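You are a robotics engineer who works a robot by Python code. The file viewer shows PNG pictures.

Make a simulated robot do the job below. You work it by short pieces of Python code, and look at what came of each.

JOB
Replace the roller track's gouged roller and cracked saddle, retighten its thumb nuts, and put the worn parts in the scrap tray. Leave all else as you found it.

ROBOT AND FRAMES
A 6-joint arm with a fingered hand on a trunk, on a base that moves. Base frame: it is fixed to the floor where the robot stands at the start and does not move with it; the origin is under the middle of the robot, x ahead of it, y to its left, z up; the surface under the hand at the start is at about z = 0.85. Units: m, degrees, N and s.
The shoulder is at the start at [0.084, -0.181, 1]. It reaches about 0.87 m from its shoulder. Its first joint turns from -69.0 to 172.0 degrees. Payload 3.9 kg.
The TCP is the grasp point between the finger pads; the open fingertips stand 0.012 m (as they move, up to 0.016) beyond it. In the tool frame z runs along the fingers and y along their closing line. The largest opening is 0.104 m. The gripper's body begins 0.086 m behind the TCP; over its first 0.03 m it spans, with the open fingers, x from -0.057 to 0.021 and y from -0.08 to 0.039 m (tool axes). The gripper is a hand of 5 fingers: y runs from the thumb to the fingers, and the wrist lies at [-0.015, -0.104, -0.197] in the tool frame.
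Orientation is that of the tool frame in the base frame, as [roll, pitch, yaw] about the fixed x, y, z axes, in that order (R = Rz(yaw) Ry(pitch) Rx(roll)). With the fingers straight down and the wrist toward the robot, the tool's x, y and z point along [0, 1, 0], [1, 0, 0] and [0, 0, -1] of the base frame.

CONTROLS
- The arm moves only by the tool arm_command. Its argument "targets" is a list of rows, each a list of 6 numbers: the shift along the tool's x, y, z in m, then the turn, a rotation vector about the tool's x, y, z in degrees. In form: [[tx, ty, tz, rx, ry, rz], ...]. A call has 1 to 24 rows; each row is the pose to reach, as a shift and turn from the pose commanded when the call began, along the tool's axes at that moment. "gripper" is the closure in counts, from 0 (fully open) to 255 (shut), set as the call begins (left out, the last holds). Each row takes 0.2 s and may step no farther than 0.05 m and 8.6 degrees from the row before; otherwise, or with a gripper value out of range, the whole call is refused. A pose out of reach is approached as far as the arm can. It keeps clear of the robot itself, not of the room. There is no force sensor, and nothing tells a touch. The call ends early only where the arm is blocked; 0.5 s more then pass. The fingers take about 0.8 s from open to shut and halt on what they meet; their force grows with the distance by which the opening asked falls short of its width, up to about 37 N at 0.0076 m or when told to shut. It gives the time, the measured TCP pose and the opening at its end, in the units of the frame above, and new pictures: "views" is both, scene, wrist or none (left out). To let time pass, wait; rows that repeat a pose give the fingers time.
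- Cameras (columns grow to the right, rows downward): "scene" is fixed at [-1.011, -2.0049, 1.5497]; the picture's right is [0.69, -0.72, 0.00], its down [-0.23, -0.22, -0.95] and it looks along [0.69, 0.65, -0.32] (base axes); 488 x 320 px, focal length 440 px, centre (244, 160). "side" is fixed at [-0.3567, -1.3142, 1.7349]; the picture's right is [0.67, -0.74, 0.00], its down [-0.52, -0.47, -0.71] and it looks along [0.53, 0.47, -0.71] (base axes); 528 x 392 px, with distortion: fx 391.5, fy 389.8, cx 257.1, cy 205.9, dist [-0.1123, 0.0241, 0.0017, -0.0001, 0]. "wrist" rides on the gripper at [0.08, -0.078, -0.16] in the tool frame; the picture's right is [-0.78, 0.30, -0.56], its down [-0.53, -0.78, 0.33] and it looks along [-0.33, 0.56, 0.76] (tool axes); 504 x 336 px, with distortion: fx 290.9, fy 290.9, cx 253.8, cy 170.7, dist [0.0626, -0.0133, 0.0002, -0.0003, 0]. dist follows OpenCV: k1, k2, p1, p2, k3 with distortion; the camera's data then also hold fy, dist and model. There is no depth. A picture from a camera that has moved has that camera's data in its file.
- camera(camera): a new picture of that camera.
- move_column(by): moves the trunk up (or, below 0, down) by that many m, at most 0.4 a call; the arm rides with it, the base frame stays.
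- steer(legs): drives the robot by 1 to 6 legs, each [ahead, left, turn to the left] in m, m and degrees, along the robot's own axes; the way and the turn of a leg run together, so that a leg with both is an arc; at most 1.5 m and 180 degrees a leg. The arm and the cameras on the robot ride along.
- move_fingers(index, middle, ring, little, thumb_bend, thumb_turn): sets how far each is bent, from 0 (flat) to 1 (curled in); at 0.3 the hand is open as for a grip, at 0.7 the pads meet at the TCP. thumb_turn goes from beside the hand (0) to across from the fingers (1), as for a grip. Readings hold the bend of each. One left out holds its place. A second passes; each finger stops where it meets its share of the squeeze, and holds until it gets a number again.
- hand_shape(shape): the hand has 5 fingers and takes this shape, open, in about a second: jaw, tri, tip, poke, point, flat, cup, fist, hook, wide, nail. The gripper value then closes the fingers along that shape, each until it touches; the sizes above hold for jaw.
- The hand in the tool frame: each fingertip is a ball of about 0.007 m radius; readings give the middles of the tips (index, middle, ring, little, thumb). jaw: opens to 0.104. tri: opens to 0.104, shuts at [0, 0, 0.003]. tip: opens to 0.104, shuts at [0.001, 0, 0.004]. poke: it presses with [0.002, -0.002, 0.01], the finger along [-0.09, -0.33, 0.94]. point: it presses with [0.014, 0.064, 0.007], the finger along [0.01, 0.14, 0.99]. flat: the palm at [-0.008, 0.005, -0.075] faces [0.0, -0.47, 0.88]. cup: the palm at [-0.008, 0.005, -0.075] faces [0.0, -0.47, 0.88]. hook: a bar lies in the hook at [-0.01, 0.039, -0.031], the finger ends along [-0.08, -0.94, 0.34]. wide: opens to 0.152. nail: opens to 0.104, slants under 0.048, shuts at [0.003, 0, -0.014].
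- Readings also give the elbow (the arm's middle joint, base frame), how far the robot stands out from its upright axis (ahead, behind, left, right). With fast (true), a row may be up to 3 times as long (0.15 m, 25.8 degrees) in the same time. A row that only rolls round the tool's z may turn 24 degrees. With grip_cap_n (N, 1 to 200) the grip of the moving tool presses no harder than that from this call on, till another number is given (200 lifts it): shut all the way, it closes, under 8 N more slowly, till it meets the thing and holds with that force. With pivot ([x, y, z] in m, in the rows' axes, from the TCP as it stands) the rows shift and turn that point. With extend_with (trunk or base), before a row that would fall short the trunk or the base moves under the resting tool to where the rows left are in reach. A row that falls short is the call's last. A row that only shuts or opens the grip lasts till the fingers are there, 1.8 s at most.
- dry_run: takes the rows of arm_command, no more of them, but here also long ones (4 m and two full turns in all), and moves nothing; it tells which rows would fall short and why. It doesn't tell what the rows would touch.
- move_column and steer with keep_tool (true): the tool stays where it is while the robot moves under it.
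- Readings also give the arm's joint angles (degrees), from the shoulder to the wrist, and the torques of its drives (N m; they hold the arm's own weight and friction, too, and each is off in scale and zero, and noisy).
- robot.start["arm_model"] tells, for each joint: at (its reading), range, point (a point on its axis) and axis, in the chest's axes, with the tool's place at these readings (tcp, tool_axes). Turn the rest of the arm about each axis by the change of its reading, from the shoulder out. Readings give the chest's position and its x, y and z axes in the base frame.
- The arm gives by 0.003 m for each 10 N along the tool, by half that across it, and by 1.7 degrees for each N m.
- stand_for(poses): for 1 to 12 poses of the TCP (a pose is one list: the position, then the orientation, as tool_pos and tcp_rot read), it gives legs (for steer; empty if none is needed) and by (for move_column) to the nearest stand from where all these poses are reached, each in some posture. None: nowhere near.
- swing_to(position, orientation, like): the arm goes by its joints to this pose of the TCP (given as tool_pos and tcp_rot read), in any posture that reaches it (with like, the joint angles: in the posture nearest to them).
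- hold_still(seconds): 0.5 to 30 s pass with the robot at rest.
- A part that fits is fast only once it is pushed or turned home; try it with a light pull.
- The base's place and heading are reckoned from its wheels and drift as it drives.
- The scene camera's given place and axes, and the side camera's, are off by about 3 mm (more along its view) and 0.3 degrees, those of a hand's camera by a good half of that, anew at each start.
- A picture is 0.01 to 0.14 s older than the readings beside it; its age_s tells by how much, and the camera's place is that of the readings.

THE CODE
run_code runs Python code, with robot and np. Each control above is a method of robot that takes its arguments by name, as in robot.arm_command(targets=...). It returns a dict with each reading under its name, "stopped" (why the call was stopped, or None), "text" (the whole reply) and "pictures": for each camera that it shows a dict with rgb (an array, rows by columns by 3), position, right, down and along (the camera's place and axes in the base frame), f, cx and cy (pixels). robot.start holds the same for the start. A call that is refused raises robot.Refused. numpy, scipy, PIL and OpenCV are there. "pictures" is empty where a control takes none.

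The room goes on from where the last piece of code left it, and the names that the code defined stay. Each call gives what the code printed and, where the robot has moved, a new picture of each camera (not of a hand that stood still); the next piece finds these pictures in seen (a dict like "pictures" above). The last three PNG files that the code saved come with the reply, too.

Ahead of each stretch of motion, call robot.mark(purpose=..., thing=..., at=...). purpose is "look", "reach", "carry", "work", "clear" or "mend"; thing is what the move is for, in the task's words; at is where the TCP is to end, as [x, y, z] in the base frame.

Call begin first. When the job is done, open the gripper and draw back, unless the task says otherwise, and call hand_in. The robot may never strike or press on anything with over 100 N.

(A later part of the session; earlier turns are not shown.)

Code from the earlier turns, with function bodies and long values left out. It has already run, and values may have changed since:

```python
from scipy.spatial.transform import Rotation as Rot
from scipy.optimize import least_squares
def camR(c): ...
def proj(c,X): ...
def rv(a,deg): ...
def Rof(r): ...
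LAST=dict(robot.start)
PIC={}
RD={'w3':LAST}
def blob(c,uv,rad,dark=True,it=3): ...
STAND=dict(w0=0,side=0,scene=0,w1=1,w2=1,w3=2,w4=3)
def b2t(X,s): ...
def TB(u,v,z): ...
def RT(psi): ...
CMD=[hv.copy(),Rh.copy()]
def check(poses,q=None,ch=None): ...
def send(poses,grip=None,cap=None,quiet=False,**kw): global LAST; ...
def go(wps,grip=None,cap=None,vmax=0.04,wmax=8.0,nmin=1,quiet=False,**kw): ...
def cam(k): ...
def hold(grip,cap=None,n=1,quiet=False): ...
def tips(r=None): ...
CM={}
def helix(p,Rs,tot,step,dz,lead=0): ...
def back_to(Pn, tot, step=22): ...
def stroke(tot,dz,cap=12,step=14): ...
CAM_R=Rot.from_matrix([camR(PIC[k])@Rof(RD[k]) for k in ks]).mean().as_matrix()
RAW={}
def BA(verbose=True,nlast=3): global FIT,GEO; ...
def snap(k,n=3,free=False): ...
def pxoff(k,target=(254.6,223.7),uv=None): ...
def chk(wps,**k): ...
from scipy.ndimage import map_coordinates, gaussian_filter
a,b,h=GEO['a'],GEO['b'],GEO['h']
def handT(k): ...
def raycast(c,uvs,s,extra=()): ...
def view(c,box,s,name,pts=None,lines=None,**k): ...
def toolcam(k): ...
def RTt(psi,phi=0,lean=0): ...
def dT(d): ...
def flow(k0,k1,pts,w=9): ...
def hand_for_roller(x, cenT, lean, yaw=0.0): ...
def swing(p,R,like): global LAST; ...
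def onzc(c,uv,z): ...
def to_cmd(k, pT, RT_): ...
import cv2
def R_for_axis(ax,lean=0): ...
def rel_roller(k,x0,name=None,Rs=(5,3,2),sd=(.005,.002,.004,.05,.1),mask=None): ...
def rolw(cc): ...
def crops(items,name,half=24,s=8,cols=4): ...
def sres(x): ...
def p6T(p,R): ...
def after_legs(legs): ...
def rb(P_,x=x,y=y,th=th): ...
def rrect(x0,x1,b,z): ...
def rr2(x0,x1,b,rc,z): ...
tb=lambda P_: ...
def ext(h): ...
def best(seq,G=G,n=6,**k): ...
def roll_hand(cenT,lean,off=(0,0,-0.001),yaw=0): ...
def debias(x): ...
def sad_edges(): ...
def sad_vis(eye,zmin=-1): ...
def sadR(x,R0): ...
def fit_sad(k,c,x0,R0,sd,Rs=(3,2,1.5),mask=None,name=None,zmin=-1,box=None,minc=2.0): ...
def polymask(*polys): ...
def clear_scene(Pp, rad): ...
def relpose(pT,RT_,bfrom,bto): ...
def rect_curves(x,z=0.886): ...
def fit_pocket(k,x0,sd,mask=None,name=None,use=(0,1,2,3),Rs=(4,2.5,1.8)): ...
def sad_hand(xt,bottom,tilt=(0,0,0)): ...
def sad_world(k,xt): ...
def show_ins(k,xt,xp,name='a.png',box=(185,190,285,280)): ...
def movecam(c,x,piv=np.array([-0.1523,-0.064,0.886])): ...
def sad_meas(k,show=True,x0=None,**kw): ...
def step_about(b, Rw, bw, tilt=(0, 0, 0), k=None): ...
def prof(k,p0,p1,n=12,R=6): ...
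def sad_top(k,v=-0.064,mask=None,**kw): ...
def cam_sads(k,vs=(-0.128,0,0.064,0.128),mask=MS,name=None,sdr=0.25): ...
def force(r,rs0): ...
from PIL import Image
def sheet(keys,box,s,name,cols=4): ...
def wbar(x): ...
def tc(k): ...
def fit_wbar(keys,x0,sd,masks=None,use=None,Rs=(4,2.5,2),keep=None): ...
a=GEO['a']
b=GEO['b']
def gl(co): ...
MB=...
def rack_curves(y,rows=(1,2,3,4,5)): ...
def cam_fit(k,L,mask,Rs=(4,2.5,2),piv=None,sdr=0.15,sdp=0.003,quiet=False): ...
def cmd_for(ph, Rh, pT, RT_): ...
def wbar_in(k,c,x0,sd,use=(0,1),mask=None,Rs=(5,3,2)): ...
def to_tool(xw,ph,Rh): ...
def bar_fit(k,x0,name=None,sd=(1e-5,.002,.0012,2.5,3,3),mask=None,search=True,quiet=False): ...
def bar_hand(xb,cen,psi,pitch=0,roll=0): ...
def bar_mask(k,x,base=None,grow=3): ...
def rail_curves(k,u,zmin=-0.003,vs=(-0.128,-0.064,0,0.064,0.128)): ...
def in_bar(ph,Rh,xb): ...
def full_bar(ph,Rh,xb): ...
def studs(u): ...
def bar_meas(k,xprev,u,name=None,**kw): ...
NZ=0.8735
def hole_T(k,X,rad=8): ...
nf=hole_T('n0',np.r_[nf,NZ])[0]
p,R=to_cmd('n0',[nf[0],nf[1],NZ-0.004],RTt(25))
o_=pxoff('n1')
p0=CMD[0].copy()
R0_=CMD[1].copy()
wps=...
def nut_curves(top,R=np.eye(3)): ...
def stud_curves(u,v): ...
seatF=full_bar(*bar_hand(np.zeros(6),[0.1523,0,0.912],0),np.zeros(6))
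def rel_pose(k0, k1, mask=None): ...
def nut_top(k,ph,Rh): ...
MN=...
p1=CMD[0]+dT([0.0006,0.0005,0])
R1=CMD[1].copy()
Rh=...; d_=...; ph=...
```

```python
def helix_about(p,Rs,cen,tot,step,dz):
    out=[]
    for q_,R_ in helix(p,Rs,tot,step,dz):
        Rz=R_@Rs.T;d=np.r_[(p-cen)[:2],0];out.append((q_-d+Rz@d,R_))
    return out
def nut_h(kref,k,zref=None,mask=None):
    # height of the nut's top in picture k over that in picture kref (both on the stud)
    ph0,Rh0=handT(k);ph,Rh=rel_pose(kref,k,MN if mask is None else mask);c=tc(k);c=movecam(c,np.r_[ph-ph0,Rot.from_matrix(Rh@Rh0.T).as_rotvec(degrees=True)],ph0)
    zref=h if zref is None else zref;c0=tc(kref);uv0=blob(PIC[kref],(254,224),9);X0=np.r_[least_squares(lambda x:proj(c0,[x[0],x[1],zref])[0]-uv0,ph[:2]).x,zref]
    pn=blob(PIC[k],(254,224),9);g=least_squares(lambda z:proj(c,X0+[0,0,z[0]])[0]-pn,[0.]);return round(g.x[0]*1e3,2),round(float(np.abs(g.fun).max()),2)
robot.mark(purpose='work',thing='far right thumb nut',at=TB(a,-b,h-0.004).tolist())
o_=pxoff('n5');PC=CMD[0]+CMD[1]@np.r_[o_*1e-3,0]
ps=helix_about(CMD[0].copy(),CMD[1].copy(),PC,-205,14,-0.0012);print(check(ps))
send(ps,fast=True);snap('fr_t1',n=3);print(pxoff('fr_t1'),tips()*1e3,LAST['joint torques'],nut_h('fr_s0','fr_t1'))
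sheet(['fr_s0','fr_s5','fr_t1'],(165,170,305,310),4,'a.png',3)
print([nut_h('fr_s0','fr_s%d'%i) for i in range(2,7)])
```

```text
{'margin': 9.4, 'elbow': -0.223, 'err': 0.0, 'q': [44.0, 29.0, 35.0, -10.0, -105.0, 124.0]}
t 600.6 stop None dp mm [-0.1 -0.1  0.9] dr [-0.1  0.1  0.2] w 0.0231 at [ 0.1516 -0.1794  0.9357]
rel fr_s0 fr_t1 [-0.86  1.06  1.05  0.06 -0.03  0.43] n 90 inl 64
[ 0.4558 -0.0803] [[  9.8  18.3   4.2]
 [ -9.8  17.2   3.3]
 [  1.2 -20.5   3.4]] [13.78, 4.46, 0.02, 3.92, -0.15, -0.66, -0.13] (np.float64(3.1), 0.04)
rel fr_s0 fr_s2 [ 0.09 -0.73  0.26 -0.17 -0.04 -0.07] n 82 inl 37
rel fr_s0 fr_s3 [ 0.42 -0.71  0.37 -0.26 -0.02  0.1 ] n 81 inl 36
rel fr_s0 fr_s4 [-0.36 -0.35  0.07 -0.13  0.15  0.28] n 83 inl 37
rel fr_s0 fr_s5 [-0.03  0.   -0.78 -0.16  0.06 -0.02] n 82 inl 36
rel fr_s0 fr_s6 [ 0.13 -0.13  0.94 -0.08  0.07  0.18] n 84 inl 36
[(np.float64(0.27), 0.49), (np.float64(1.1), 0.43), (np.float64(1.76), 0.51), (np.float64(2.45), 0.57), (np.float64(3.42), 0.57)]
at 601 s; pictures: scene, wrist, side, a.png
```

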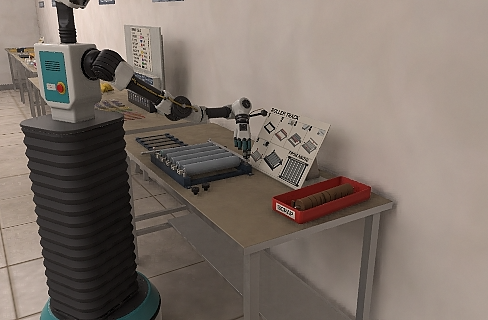

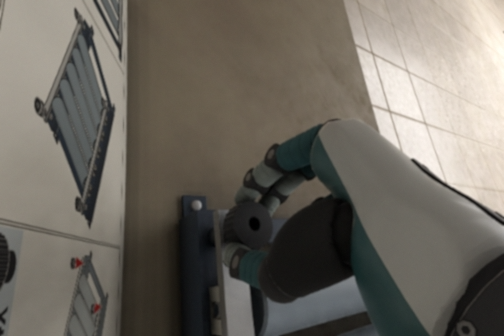

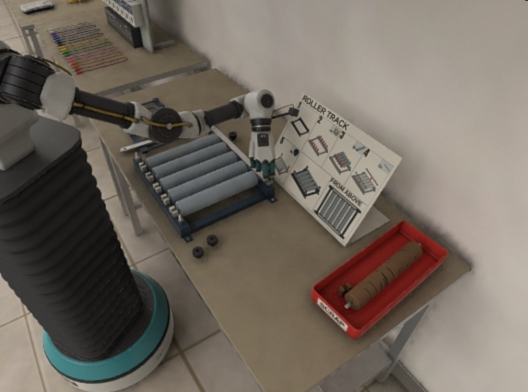

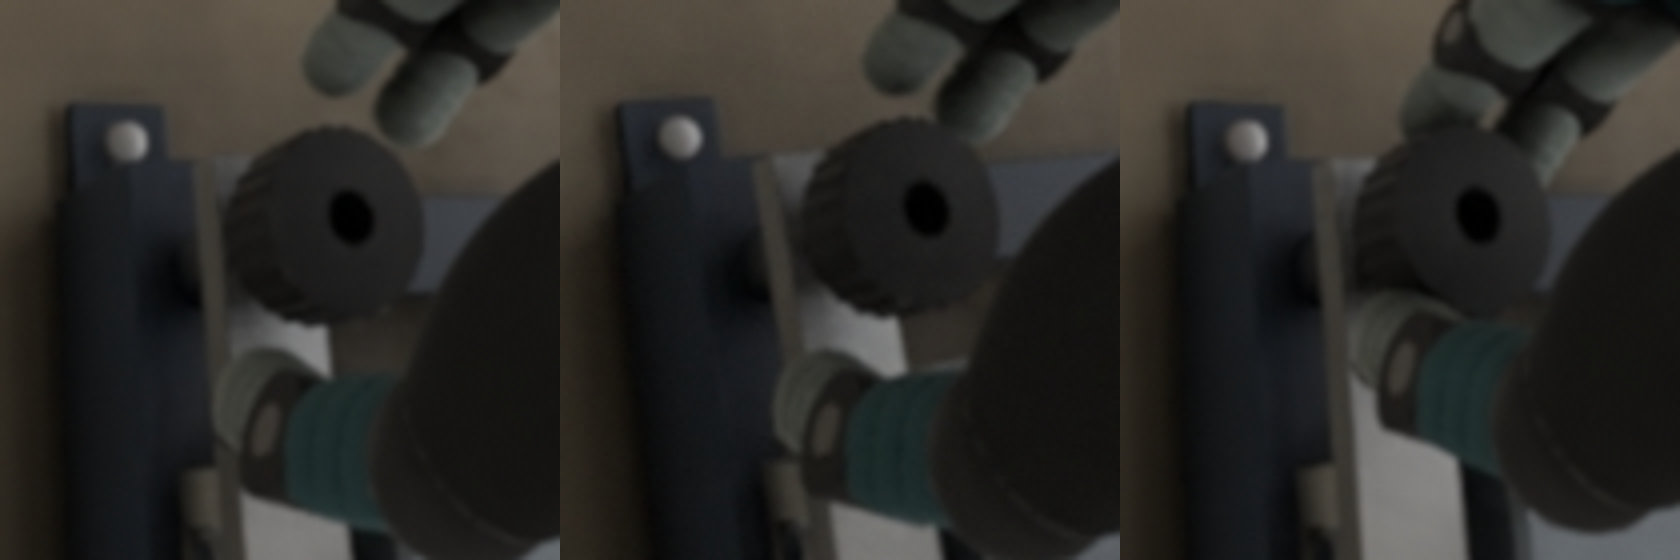

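```python
def screw(name,i,hgt,span,zoff,ref,cap=12,turn=None):
    # open, wind back, close, turn clockwise; hgt is the nut's present height over tight (m)
    turn=span if turn is None else turn
    pz=np.r_[PC[:2],h-0.004+hgt+zoff]
    back_to(pz,span);snap('%s_u%d'%(name,i),1,True);so=pxoff('%s_u%d'%(name,i))
    r=stroke(-turn,-turn/360*0.00125-0.0003,cap=cap);k='%s_t%d'%(name,i);snap(k,2)
    z=nut_h(ref,k) if ref else None
    print(i,r['clock'],'start',np.round(so,1),'end',np.round(pxoff(k),1),'height',z,'J',r['joint torques'][3:],'w',r['grip_width'],np.round(tips()*1e3,1).tolist(),'dp',np.round((r['tool_pos']-CMD[0])*1e3,1))
    return z
hg=0.0031
for i in (2,3,4):
    z=screw('fr',i,hg,205,0.001,'fr_s0');hg-=0.00071
    if abs(z[0]*1e-3-hg)>0.0006 or LAST['grip_width']<0.018: print('odd');break
sheet(['fr_u2','fr_t2','fr_u4','fr_t4'],(195,170,305,290),4,'a.png',4)
```

```text
rel fr_s0 fr_t2 [-0.38  1.69 -0.29  0.13  0.06  0.17] n 88 inl 64
2 609.7 start [ 0.5 -1.9] end [ 0.2 -0.6] height (np.float64(2.18), 0.04) J [4.8, -0.55, -0.88, -0.1] w 0.0249 [[9.4, 16.8, 4.1], [-8.6, 16.7, 3.2], [-0.4, -22.1, 3.2]] dp [-1.  -1.4  0. ]
rel fr_s0 fr_t3 [-0.92  1.96  0.26 -0.04  0.25  0.25] n 89 inl 62
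3 618.6 start [-0.1 -2.1] end [ 0.4 -0.3] height (np.float64(1.44), 0.01) J [5.63, -0.5, -1.08, -0.18] w 0.0245 [[8.7, 18.6, 3.9], [-8.8, 17.9, 4.5], [1.1, -22.8, 3.1]] dp [-0.6 -1.6  0.4]
rel fr_s0 fr_t4 [-0.66  1.23  0.29  0.18  0.27  0.47] n 88 inl 64
4 627.4 start [ 0.5 -2. ] end [-0.2 -0.1] height (np.float64(0.73), 0.05) J [5.12, -0.73, -0.82, -0.04] w 0.0249 [[8.2, 17.0, 4.0], [-9.7, 18.5, 2.8], [-0.2, -20.2, 2.8]] dp [-1.4 -1.  -0.4]
at 627 s; pictures: scene, wrist, side, a.png
```

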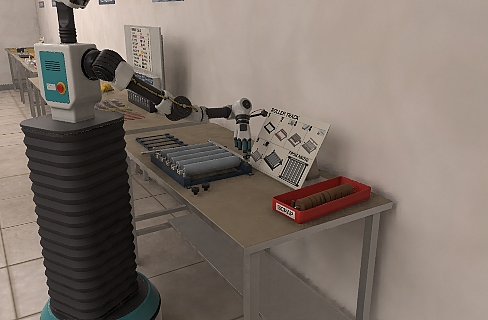

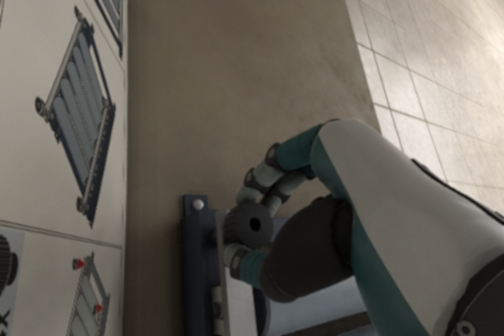

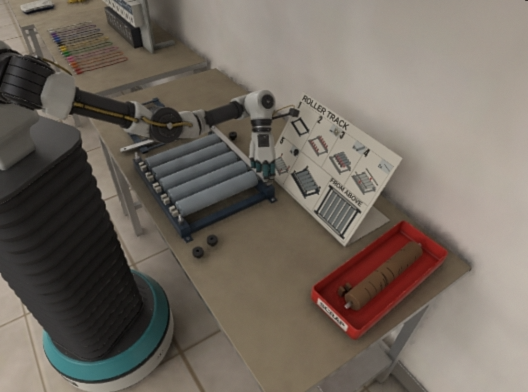

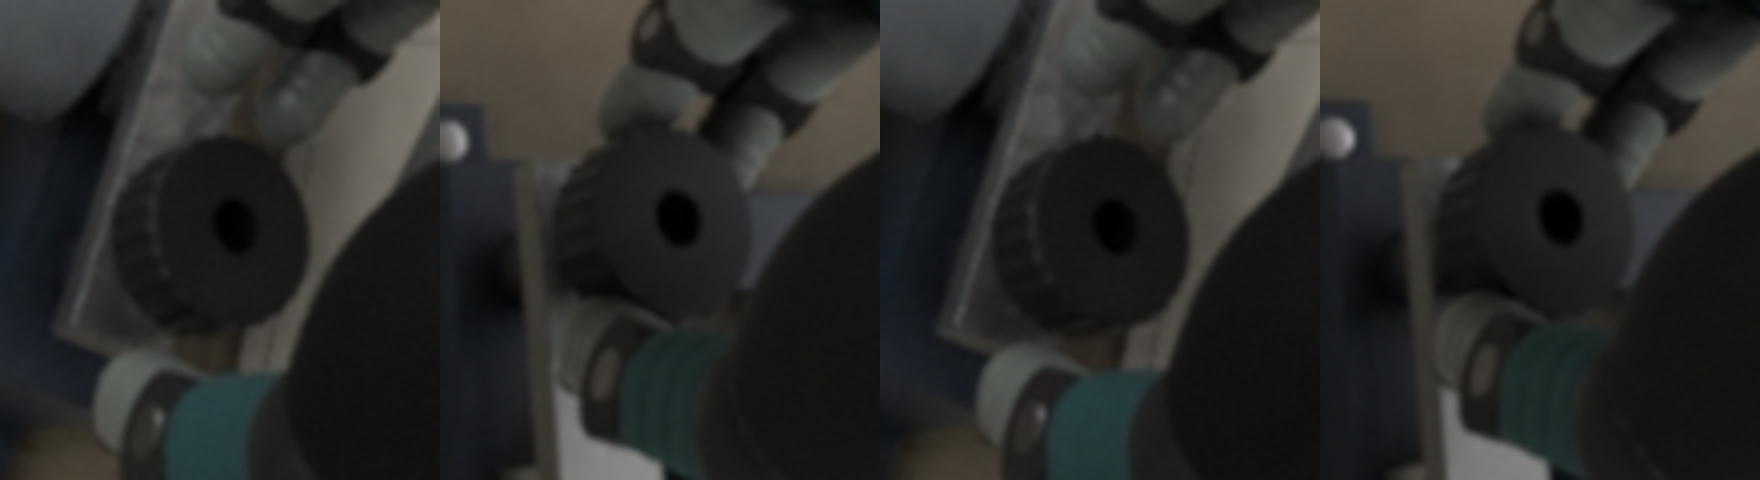

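```python
def knurl(k):
    # brightness round the visible side of the nut's head, by angle in the tool frame
    c=toolcam(k);uv=blob(PIC[k],(254,224),9);X=np.r_[least_squares(lambda x:proj(c,[x[0],x[1],-0.004])[0]-uv,[0,0.]).x,-0.004]
    th=np.arange(-55,25,0.5);zs=np.arange(0.002,0.0101,0.001);g=np.log(PIC[k]['rgb'].astype(float).mean(2)+5)
    P_=np.array([[X+[0.015*np.cos(np.radians(t)),0.015*np.sin(np.radians(t)),z] for t in th] for z in zs]);p_=proj(c,P_.reshape(-1,3))
    v=map_coordinates(g,[p_[:,1],p_[:,0]],order=3).reshape(len(zs),-1).mean(0);v=v-gaussian_filter(v,14)
    return th,v
def kphase(k,per=15.):
    th,v=knurl(k);z=(v*np.hanning(len(v))*np.exp(1j*2*np.pi*th/per)).sum();return round(float(np.angle(z)/2/np.pi*per),1),round(float(abs(z)),2)
for k in ('fr_u4','fr_s0','fr_t4','fl_s0'): print(k,[(per,kphase(k,per)[1]) for per in (10,11.25,12,13.3,15,16.4,18,20,22.5)])
def turn_by(ang,cap,dxy=(0,0,0),step=14,n0=0,grip=255):
    p=CMD[0].copy();Rs=CMD[1].copy();ps=helix(p,Rs,ang,step,ang/360*0.00125);f=np.linspace(0,1,len(ps)+1)[1:]
    ps=[(q_+np.array(dxy)*x,R_) for (q_,R_),x in zip(ps,f)]
    return send([(p,Rs)]*n0+ps,grip=grip,cap=cap,fast=step>8.5,quiet=True)
def rep(k,n=2):
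    snap(k,n);r=LAST;print(k,r['clock'],'off',np.round(pxoff(k),1),'knurl',kphase(k,PER),'J7',r['joint torques'][4:],'lag',np.round(Rot.from_matrix(Rof(r)@CMD[1].T).as_rotvec(degrees=True),1),'w',r['grip_width'],np.round(tips()*1e3,1).tolist())
```

```text
fr_u4 [(10, 0.17), (11.25, 0.1), (12, 0.46), (13.3, 1.76), (15, 2.9), (16.4, 2.94), (18, 2.37), (20, 1.44), (22.5, 0.6)]
fr_s0 [(10, 0.11), (11.25, 0.31), (12, 0.66), (13.3, 1.62), (15, 2.71), (16.4, 2.97), (18, 2.68), (20, 1.97), (22.5, 1.15)]
fr_t4 [(10, 0.18), (11.25, 0.23), (12, 0.44), (13.3, 1.53), (15, 2.94), (16.4, 3.32), (18, 3.01), (20, 2.15), (22.5, 1.21)]
fl_s0 [(10, 0.11), (11.25, 0.25), (12, 0.48), (13.3, 1.07), (15, 1.84), (16.4, 2.17), (18, 2.16), (20, 1.8), (22.5, 1.23)]
at 627 s; pictures: none, as the robot has not moved
```

```python
PER=16.36
Rst=rv([0,0,1],205)@CMD[1];cor=Rst@np.array([0.0003,-0.0016,0]);cor[2]=0
back_to(np.r_[PC[:2],h-0.004+0.0007+0.0008]+cor,205);rep('fr_u5',1)
turn_by(-150,14,dxy=-cor*0.75,n0=1);rep('fr_t5a')
for j in 'bc':
    if abs(tips()[2,0])>0.004 or LAST['grip_width']<0.018: break
    turn_by(-27.5,14,dxy=-cor*0.12,step=10);rep('fr_t5'+j)
print(nut_h('fr_s0','fr_t5'+j))
sheet([k for k in ('fr_u5','fr_t5a','fr_t5b','fr_t5c') if k in PIC],(195,170,305,290),4,'a.png',4)
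```

```text
fr_u5 632.3 off [0.5 1.9] knurl (-6.5, 2.87) J7 [0.1, 0.05, 0.06] lag [0.4 0.  0. ] w 0.0453 [[9.2, 29.6, 3.8], [-9.5, 28.4, 4.4], [-0.5, -31.5, 3.0]]
fr_t5a 636.5 off [0.7 1.2] knurl (-3.4, 1.68) J7 [-1.32, -1.23, -0.14] lag [ 0.6 -0.1  0.2] w 0.0235 [[9.1, 19.2, 4.0], [-8.7, 18.5, 4.7], [0.8, -19.3, 3.7]]
fr_t5b 637.7 off [0.4 0.6] knurl (-4.4, 3.15) J7 [-1.2, -1.59, -0.16] lag [0.2 0.  0.2] w 0.0235 [[9.1, 19.2, 4.0], [-8.7, 18.5, 4.7], [-0.4, -19.4, 2.3]]
fr_t5c 638.9 off [0.2 0.1] knurl (-5.7, 3.14) J7 [-0.95, -1.44, -0.09] lag [ 0.1 -0.2  0.1] w 0.0235 [[8.8, 17.5, 4.2], [-9.1, 17.2, 3.9], [-1.2, -19.7, 4.0]]
rel fr_s0 fr_t5c [-1.16  2.26  0.85  0.15  0.06  0.5 ] n 88 inl 65
(np.float64(0.05), 0.02)
at 639 s; pictures: scene, wrist, side, a.png
```

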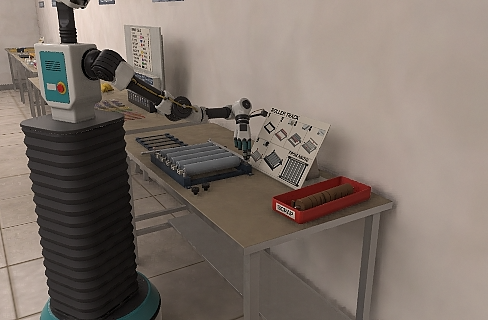

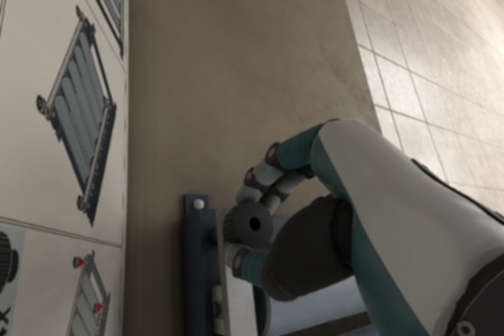

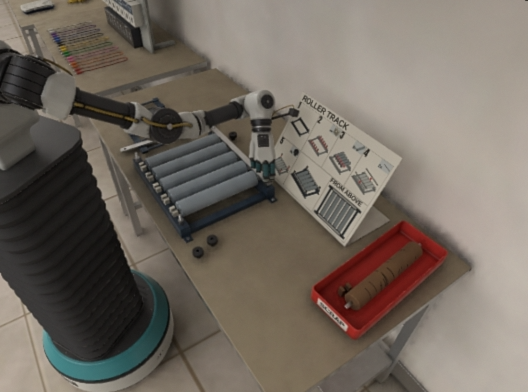

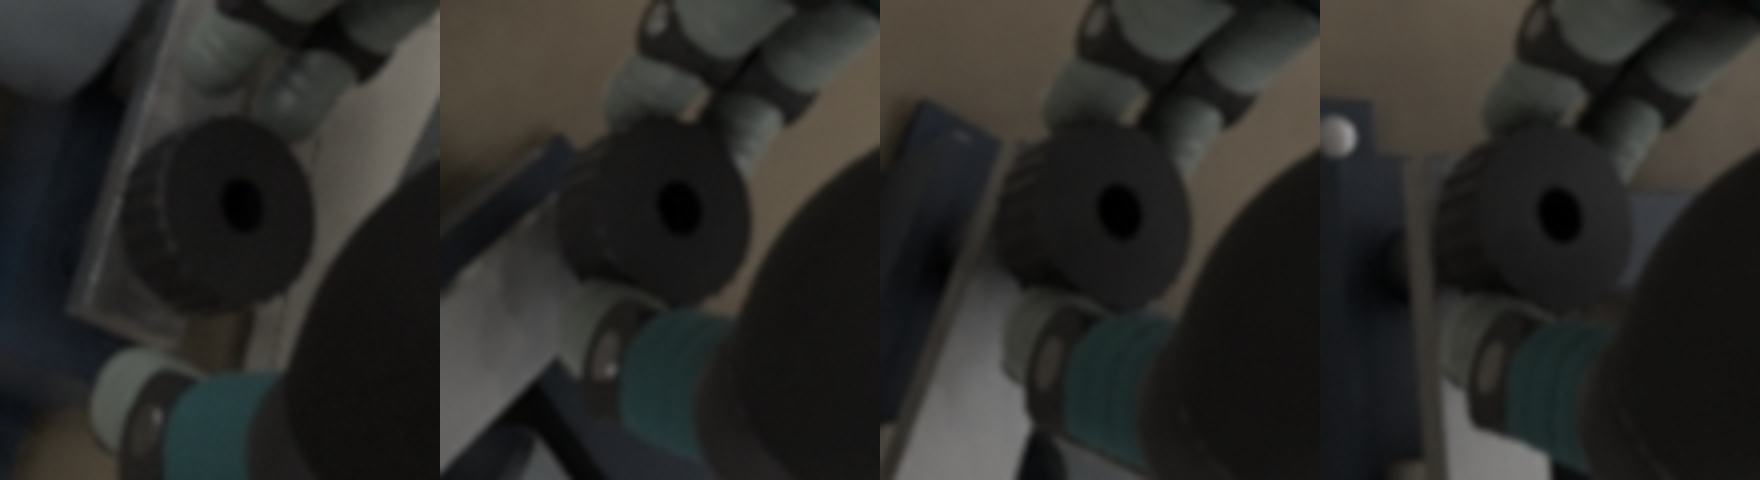

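```python
back_to(np.r_[PC[:2],h-0.004+0.0005],130);rep('fr_u6',2)
o_=pxoff('fr_u6');P1=CMD[0]+CMD[1]@np.r_[o_*0.0005,0]
send([(P1,CMD[1].copy())]*3,grip=255,cap=26,quiet=True);rep('fr_t6_0')
for j in range(1,4):
    turn_by(-14,26,step=7);rep('fr_t6_%d'%j)
    if abs(tips()[2,0])>0.0035 or LAST['grip_width']<0.016: break
sheet(['fr_t6_%d'%i for i in range(j+1)],(205,175,295,275),5,'a.png',4)
```

```text
fr_u6 642.6 off [-0.3  0.9] knurl (3.6, 1.46) J7 [-1.01, 0.54, 0.0] lag [ 0.4 -0.1 -0.2] w 0.0444 [[9.9, 30.4, 4.3], [-9.3, 30.2, 3.6], [1.3, -30.0, 2.7]]
fr_t6_0 644.4 off [-0.6  0.5] knurl (3.6, 1.55) J7 [-1.01, 0.5, -0.01] lag [ 0.3 -0.1 -0.1] w 0.0217 [[9.5, 17.7, 4.0], [-8.9, 18.2, 3.4], [0.8, -20.1, 2.9]]
fr_t6_1 645.6 off [-0.8  0.3] knurl (2.3, 1.4) J7 [-1.22, 0.3, 0.04] lag [0.4 0.1 0.1] w 0.0215 [[9.5, 17.7, 4.0], [-8.9, 18.2, 3.4], [0.6, -20.3, 2.8]]
fr_t6_2 646.7 off [-0.9  0.4] knurl (0.4, 1.21) J7 [-1.42, 0.11, 0.05] lag [0.3 0.1 0. ] w 0.0216 [[9.9, 16.6, 2.3], [-9.6, 19.7, 3.8], [0.6, -20.3, 2.8]]
fr_t6_3 647.6 off [-1.3  0.6] knurl (2.6, 1.29) J7 [-1.38, -0.11, 0.05] lag [0.4 0.1 0.1] w 0.0212 [[8.3, 18.1, 3.5], [-9.8, 18.8, 4.0], [0.6, -20.3, 2.8]]
at 648 s; pictures: scene, wrist, side, a.png
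```

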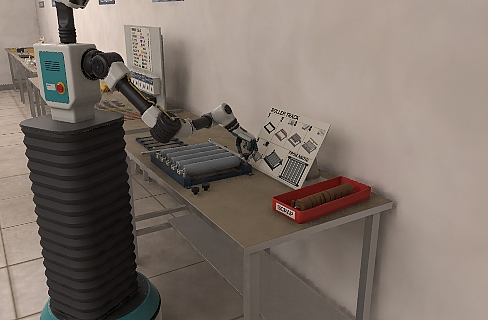

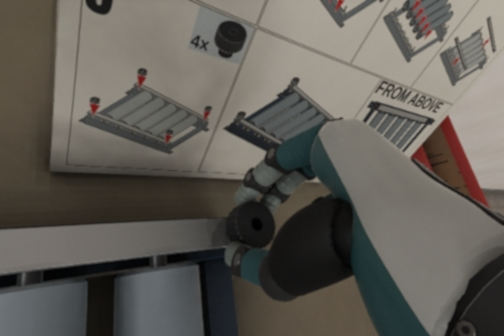

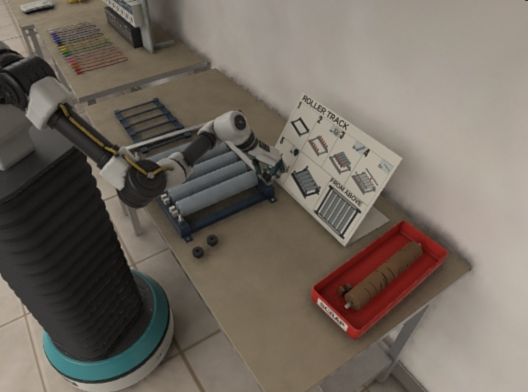

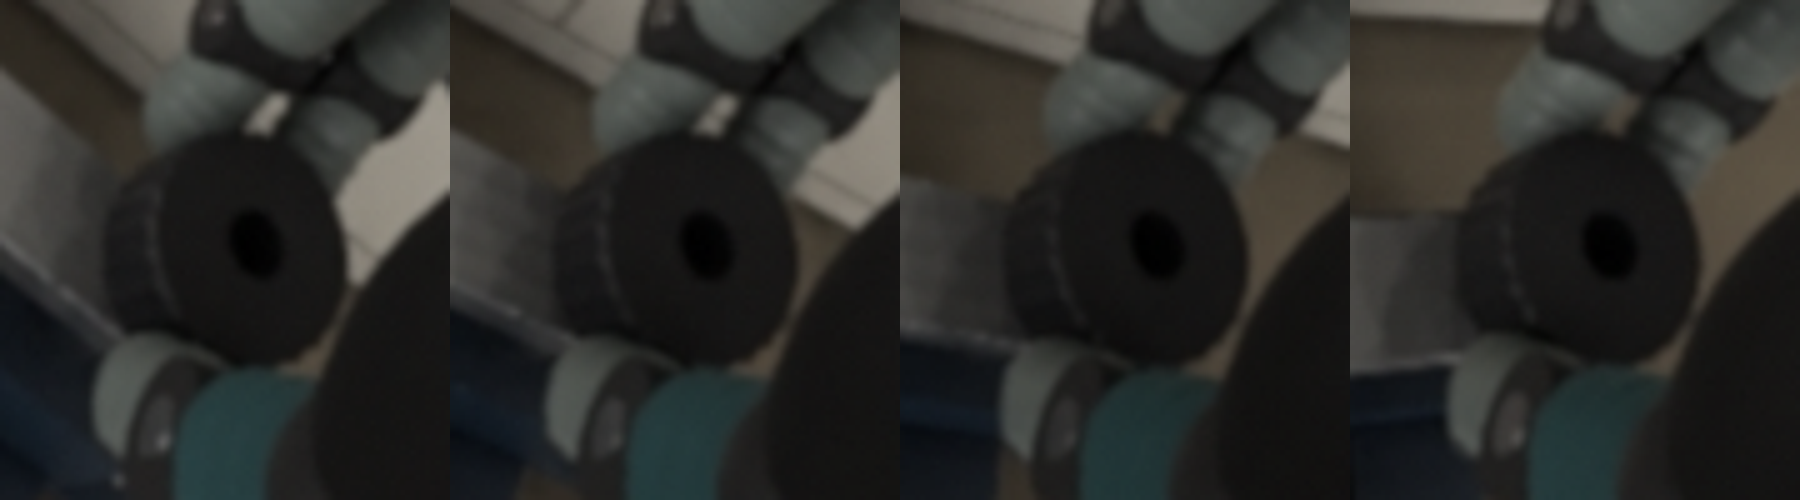

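```python
j0=j
for j in range(4,7):
    turn_by(-24.5,26,step=8.2);rep('fr_t6_%d'%j)
    T_=tips();dph=(kphase('fr_t6_%d'%j,PER)[0]-kphase('fr_t6_%d'%(j-1),PER)[0]+PER/2)%PER-PER/2
    if abs(T_[2,0])>0.003 or abs(T_[:2,0].mean())>0.003 or LAST['grip_width']<0.017 or abs(dph)>4 or abs(LAST['joint torques'][6])>0.3: break
sheet(['fr_t6_%d'%i for i in range(j0,j+1)],(205,175,295,275),5,'a.png',4)
```

```text
fr_t6_4 648.8 off [-1.4  1.1] knurl (3.3, 1.56) J7 [-0.86, -0.32, -0.04] lag [ 0.3 -0.2  0.1] w 0.0211 [[8.4, 18.2, 4.1], [-10.7, 18.4, 4.3], [0.6, -20.3, 2.8]]
fr_t6_5 650.1 off [-1.1  1.4] knurl (-0.2, 2.12) J7 [-0.89, -0.52, 0.02] lag [ 0.2 -0.1  0.1] w 0.02 [[10.1, 17.0, 3.9], [-8.4, 19.1, 3.5], [0.1, -19.6, 2.8]]
fr_t6_6 651.4 off [-1.5  1.5] knurl (-3.6, 3.13) J7 [-0.71, -1.12, -0.02] lag [0.2 0.2 0.3] w 0.0198 [[10.1, 17.0, 3.9], [-8.4, 19.1, 3.5], [-1.9, -18.8, 2.0]]
at 651 s; pictures: scene, wrist, side, a.png
```

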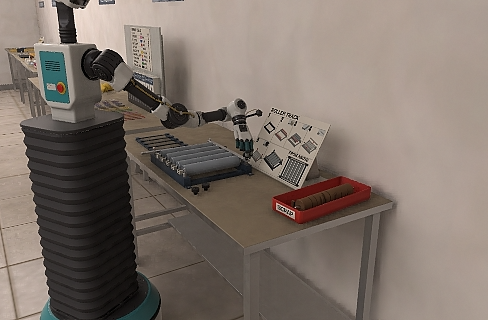

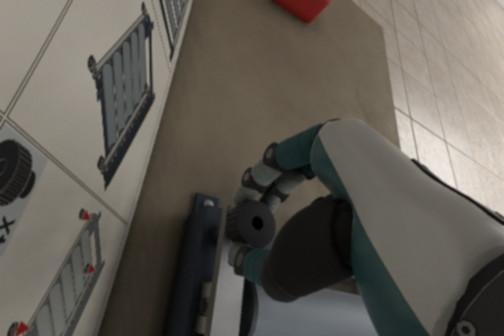

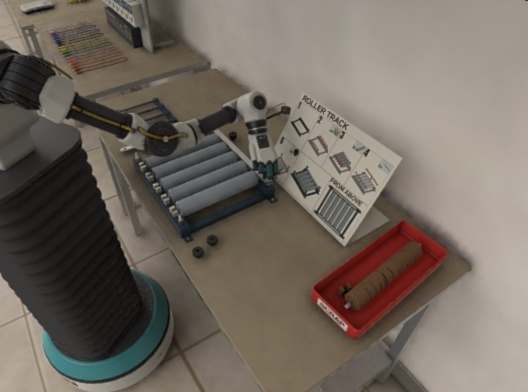

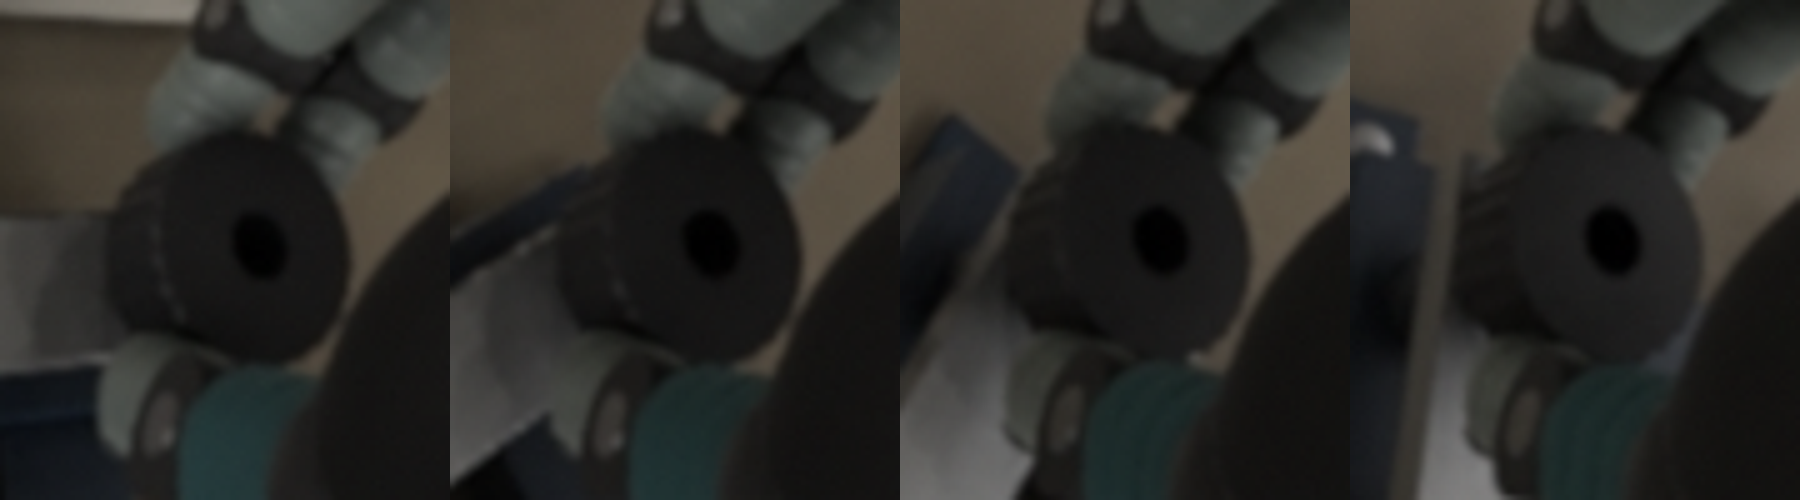

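```python
for j in (7,8):
    turn_by(-7.25,26,step=7.5);rep('fr_t6_%d'%j)
print(nut_h('fr_s0','fr_t6_8'),kphase('fr_s0',PER))
sheet(['fr_t6_%d'%i for i in (6,7,8)]+['fr_t5c'],(205,175,295,275),5,'a.png',4)
```

```text
fr_t6_7 652.2 off [-1.5  1.4] knurl (-1.0, 3.09) J7 [-0.73, -1.21, 0.0] lag [0.  0.4 0.4] w 0.0201 [[7.8, 18.8, 3.8], [-8.4, 19.1, 3.5], [-1.2, -18.8, 3.7]]
fr_t6_8 652.9 off [-1.9  1.5] knurl (-3.6, 2.96) J7 [-0.26, -1.01, -0.02] lag [0.1 0.1 0.5] w 0.0204 [[7.8, 18.8, 3.8], [-8.4, 19.1, 3.5], [-2.1, -19.2, 1.8]]
rel fr_s0 fr_t6_8 [-1.33  2.27  0.18 -0.01  0.06  1.26] n 86 inl 51
(np.float64(-0.49), 0.05) (-0.8, 2.97)
at 653 s; pictures: scene, wrist, side, a.png
```

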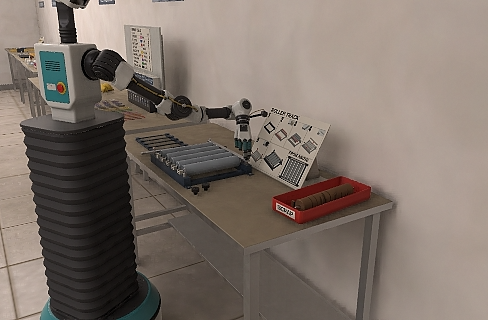

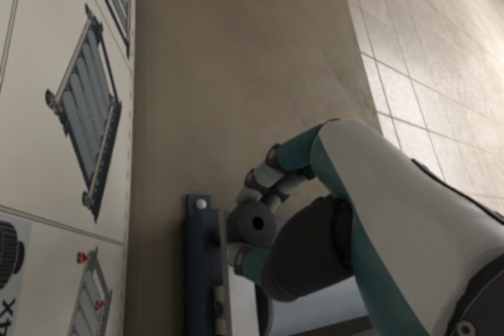

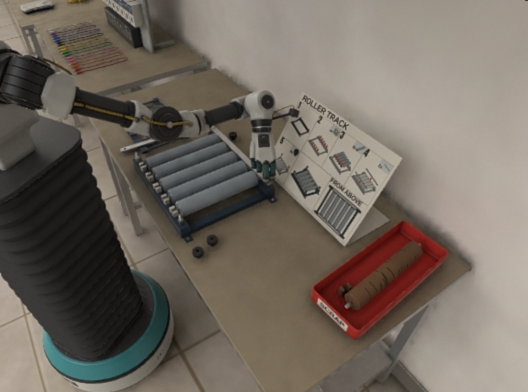

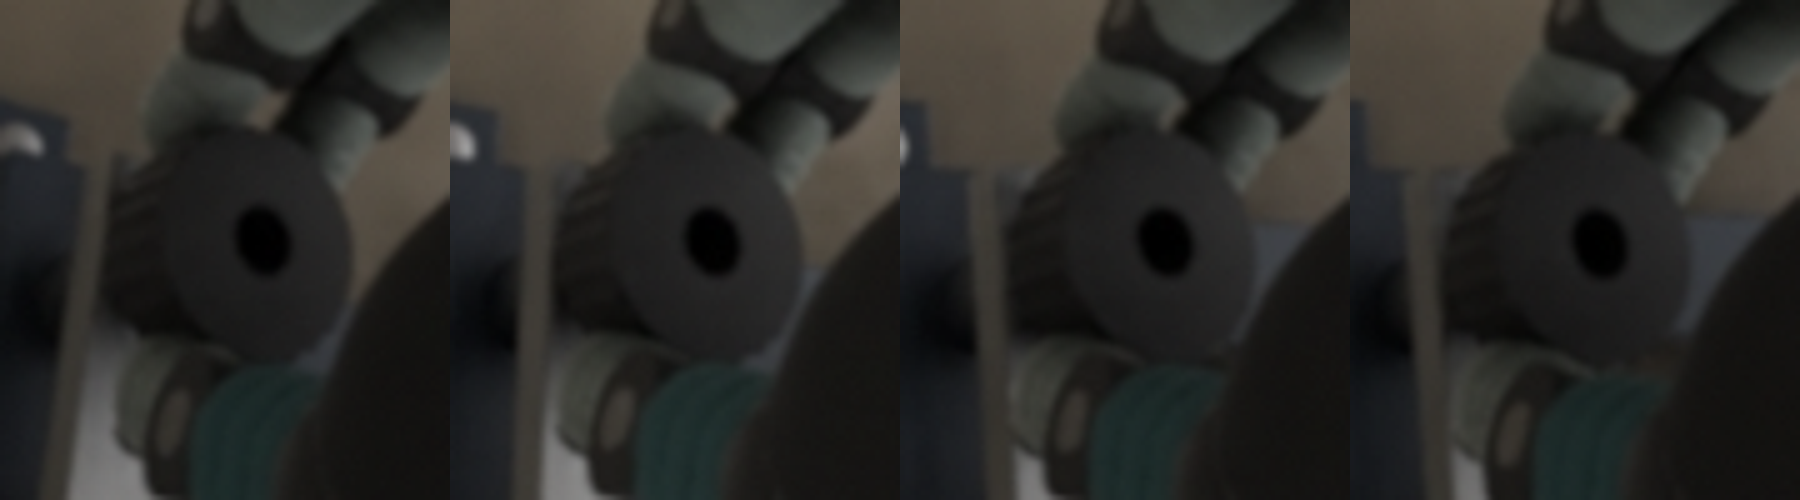

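```python
def knurl_im(k):
    c=toolcam(k);uv=blob(PIC[k],(254,224),9);X=np.r_[least_squares(lambda x:proj(c,[x[0],x[1],-0.004])[0]-uv,[0,0.]).x,-0.004]
    th=np.radians(np.arange(-100,45,0.125));zs=np.arange(-0.002,0.013,0.00015);g=PIC[k]['rgb'].astype(float).mean(2)
    P_=X+np.stack([0.015*np.cos(th)[None]+0*zs[:,None],0.015*np.sin(th)[None]+0*zs[:,None],zs[:,None]+0*th[None]],-1);p_=proj(c,P_.reshape(-1,3))
    v=map_coordinates(g,[p_[:,1],p_[:,0]],order=3).reshape(len(zs),-1);m=np.median(v[25:80,300:900]);return np.clip((v/m-0.55)*260,0,255).astype(np.uint8)
def knurl_sheet(keys,name='a.png'):
    ims=[]
    for k in keys:
        im=cv2.cvtColor(knurl_im(k),cv2.COLOR_GRAY2RGB);cv2.putText(im,k,(5,15),0,0.5,(255,255,0))
        for t in range(-90,45,15): im[-8:,int((t+100)*8)]=[255,0,0]
        ims.append(im)
    Image.fromarray(np.vstack(ims)).save(name)
knurl_sheet(['fr_u6']+['fr_t6_%d'%i for i in range(9)]+['fr_t5b','fr_t5c','fr_s0'])
for k in ['fr_t5c']+['fr_t6_%d'%i for i in range(9)]: print(k,np.round(Rot.from_matrix(camR(RAW[k]).T@CAM_R@CM[k][1].T).as_rotvec(degrees=True),2),np.round(Rot.from_matrix(Rof(RD[k])@CM[k][1].T).as_rotvec(degrees=True),2),RD[k]['joint torques'])
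```

```text
fr_t5c [ 0.   -0.22  0.05] [ 0.07 -0.21  0.12] [14.07, 6.71, -0.13, 4.25, -0.95, -1.44, -0.09]
fr_t6_0 [ 0.31 -0.17 -0.27] [ 0.29 -0.13 -0.08] [6.78, 14.65, -0.13, 2.3, -1.01, 0.5, -0.01]
fr_t6_1 [0.29 0.02 0.05] [0.35 0.08 0.13] [6.27, 14.54, -0.07, 2.67, -1.22, 0.3, 0.04]
fr_t6_2 [ 0.29  0.26 -0.04] [0.33 0.14 0.03] [7.34, 13.59, -0.09, 3.03, -1.42, 0.11, 0.05]
fr_t6_3 [0.47 0.04 0.01] [0.36 0.05 0.13] [8.3, 12.32, -0.17, 4.11, -1.38, -0.11, 0.05]
fr_t6_4 [ 0.26 -0.21  0.09] [ 0.28 -0.23  0.13] [9.11, 9.34, -0.17, 4.33, -0.86, -0.32, -0.04]
fr_t6_5 [ 0.19 -0.02  0.04] [ 0.19 -0.12  0.12] [10.94, 9.0, -0.15, 5.09, -0.89, -0.52, 0.02]
fr_t6_6 [0.31 0.28 0.29] [0.24 0.2  0.32] [13.11, 7.26, -0.14, 5.15, -0.71, -1.12, -0.02]
fr_t6_7 [0.11 0.35 0.27] [0.03 0.36 0.38] [14.81, 5.8, 0.04, 4.91, -0.73, -1.21, 0.0]
fr_t6_8 [0.13 0.08 0.52] [0.14 0.14 0.52] [15.14, 5.19, -0.12, 4.93, -0.26, -1.01, -0.02]
at 653 s; pictures: a.png
```

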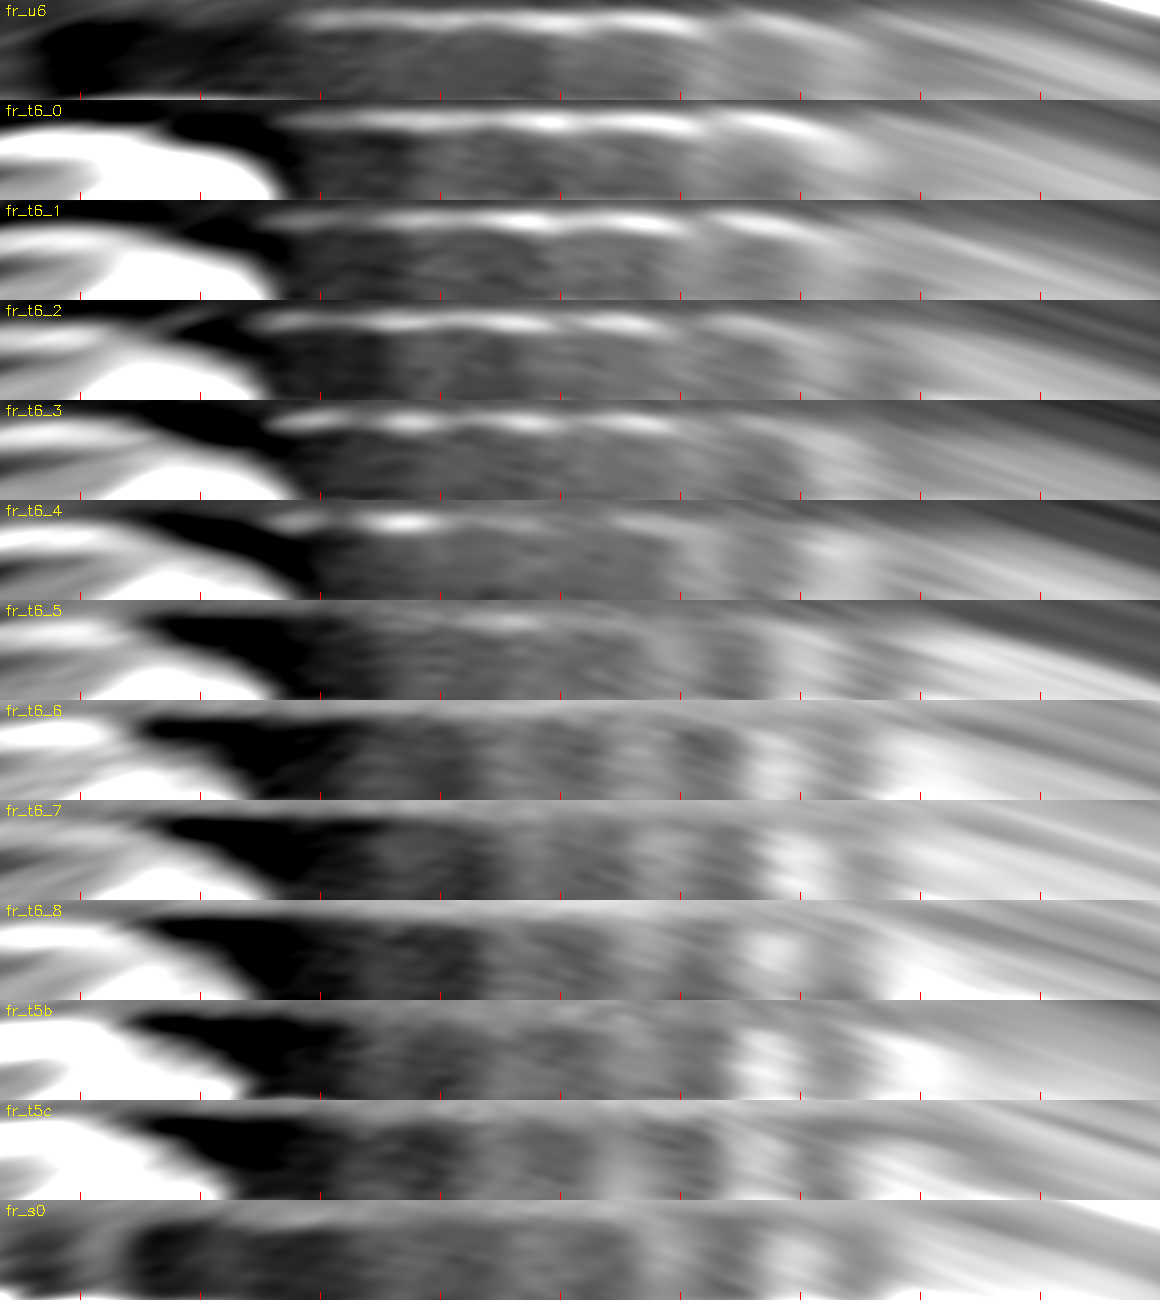

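```python
def lagz(k): return round(float(np.mean([Rot.from_matrix(camR(RAW[k]).T@CAM_R@CM[k][1].T).as_rotvec(degrees=True)[2],Rot.from_matrix(Rof(RD[k])@CM[k][1].T).as_rotvec(degrees=True)[2]])),2)
back_to(np.r_[PC[:2],h-0.004+0.0003],75);rep('fr_u7',2)
o_=pxoff('fr_u7');P1=CMD[0]+CMD[1]@np.r_[o_*0.0005,0]
send([(P1,CMD[1].copy())]*3,grip=255,cap=26,quiet=True);rep('fr_t7_0')
for j in range(1,5):
    turn_by(-8.2,26,step=8.3);rep('fr_t7_%d'%j)
    if abs(tips()[2,0])>0.004 or LAST['grip_width']<0.016: break
print([lagz('fr_t7_%d'%i) for i in range(j+1)])
knurl_sheet(['fr_t7_%d'%i for i in range(j+1)],'b.png');sheet(['fr_t7_%d'%i for i in range(j+1)],(205,175,295,275),4,'a.png',5)
```

```text
fr_u7 655.5 off [-0.2  1.8] knurl (-5.9, 1.36) J7 [-1.33, 0.13, -0.01] lag [0.4 0.2 0.1] w 0.0459 [[9.3, 29.3, 4.1], [-8.8, 29.5, 4.2], [-0.4, -31.5, 3.1]]
fr_t7_0 657.5 off [-0.7  0.9] knurl (-5.9, 1.68) J7 [-1.14, 0.11, 0.0] lag [0.4 0.1 0. ] w 0.0252 [[9.7, 18.2, 3.8], [-7.9, 19.3, 4.2], [1.6, -19.9, 2.6]]
fr_t7_1 658.4 off [-1.4  0.9] knurl (1.8, 1.14) J7 [-1.69, -0.19, -0.04] lag [0.5 0.1 0.1] w 0.0234 [[10.2, 16.7, 2.6], [-8.8, 18.7, 4.4], [-2.3, -18.8, 2.1]]
fr_t7_2 659.4 off [-2.8  1.3] knurl (-5.0, 1.23) J7 [-1.23, -0.58, 0.13] lag [0.3 0.1 0.2] w 0.0215 [[9.0, 17.3, 5.0], [-8.8, 18.7, 4.4], [-4.0, -20.2, 1.9]]
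fr_t7_3 660.3 off [-2.4  1.1] knurl (-4.2, 1.48) J7 [-1.66, -0.93, 0.18] lag [ 0.6 -0.1  0.4] w 0.0219 [[8.8, 17.5, 3.3], [-8.8, 18.7, 4.4], [-2.5, -19.9, 2.4]]
fr_t7_4 661.0 off [-2.3  1.2] knurl (-6.1, 1.89) J7 [-1.46, -1.0, 0.23] lag [ 0.4 -0.   0.7] w 0.0221 [[8.8, 17.5, 3.3], [-8.8, 18.7, 4.4], [-2.5, -19.9, 2.4]]
[0.01, 0.15, 0.22, 0.42, 0.8]
at 661 s; pictures: scene, wrist, side, b.png, a.png
```

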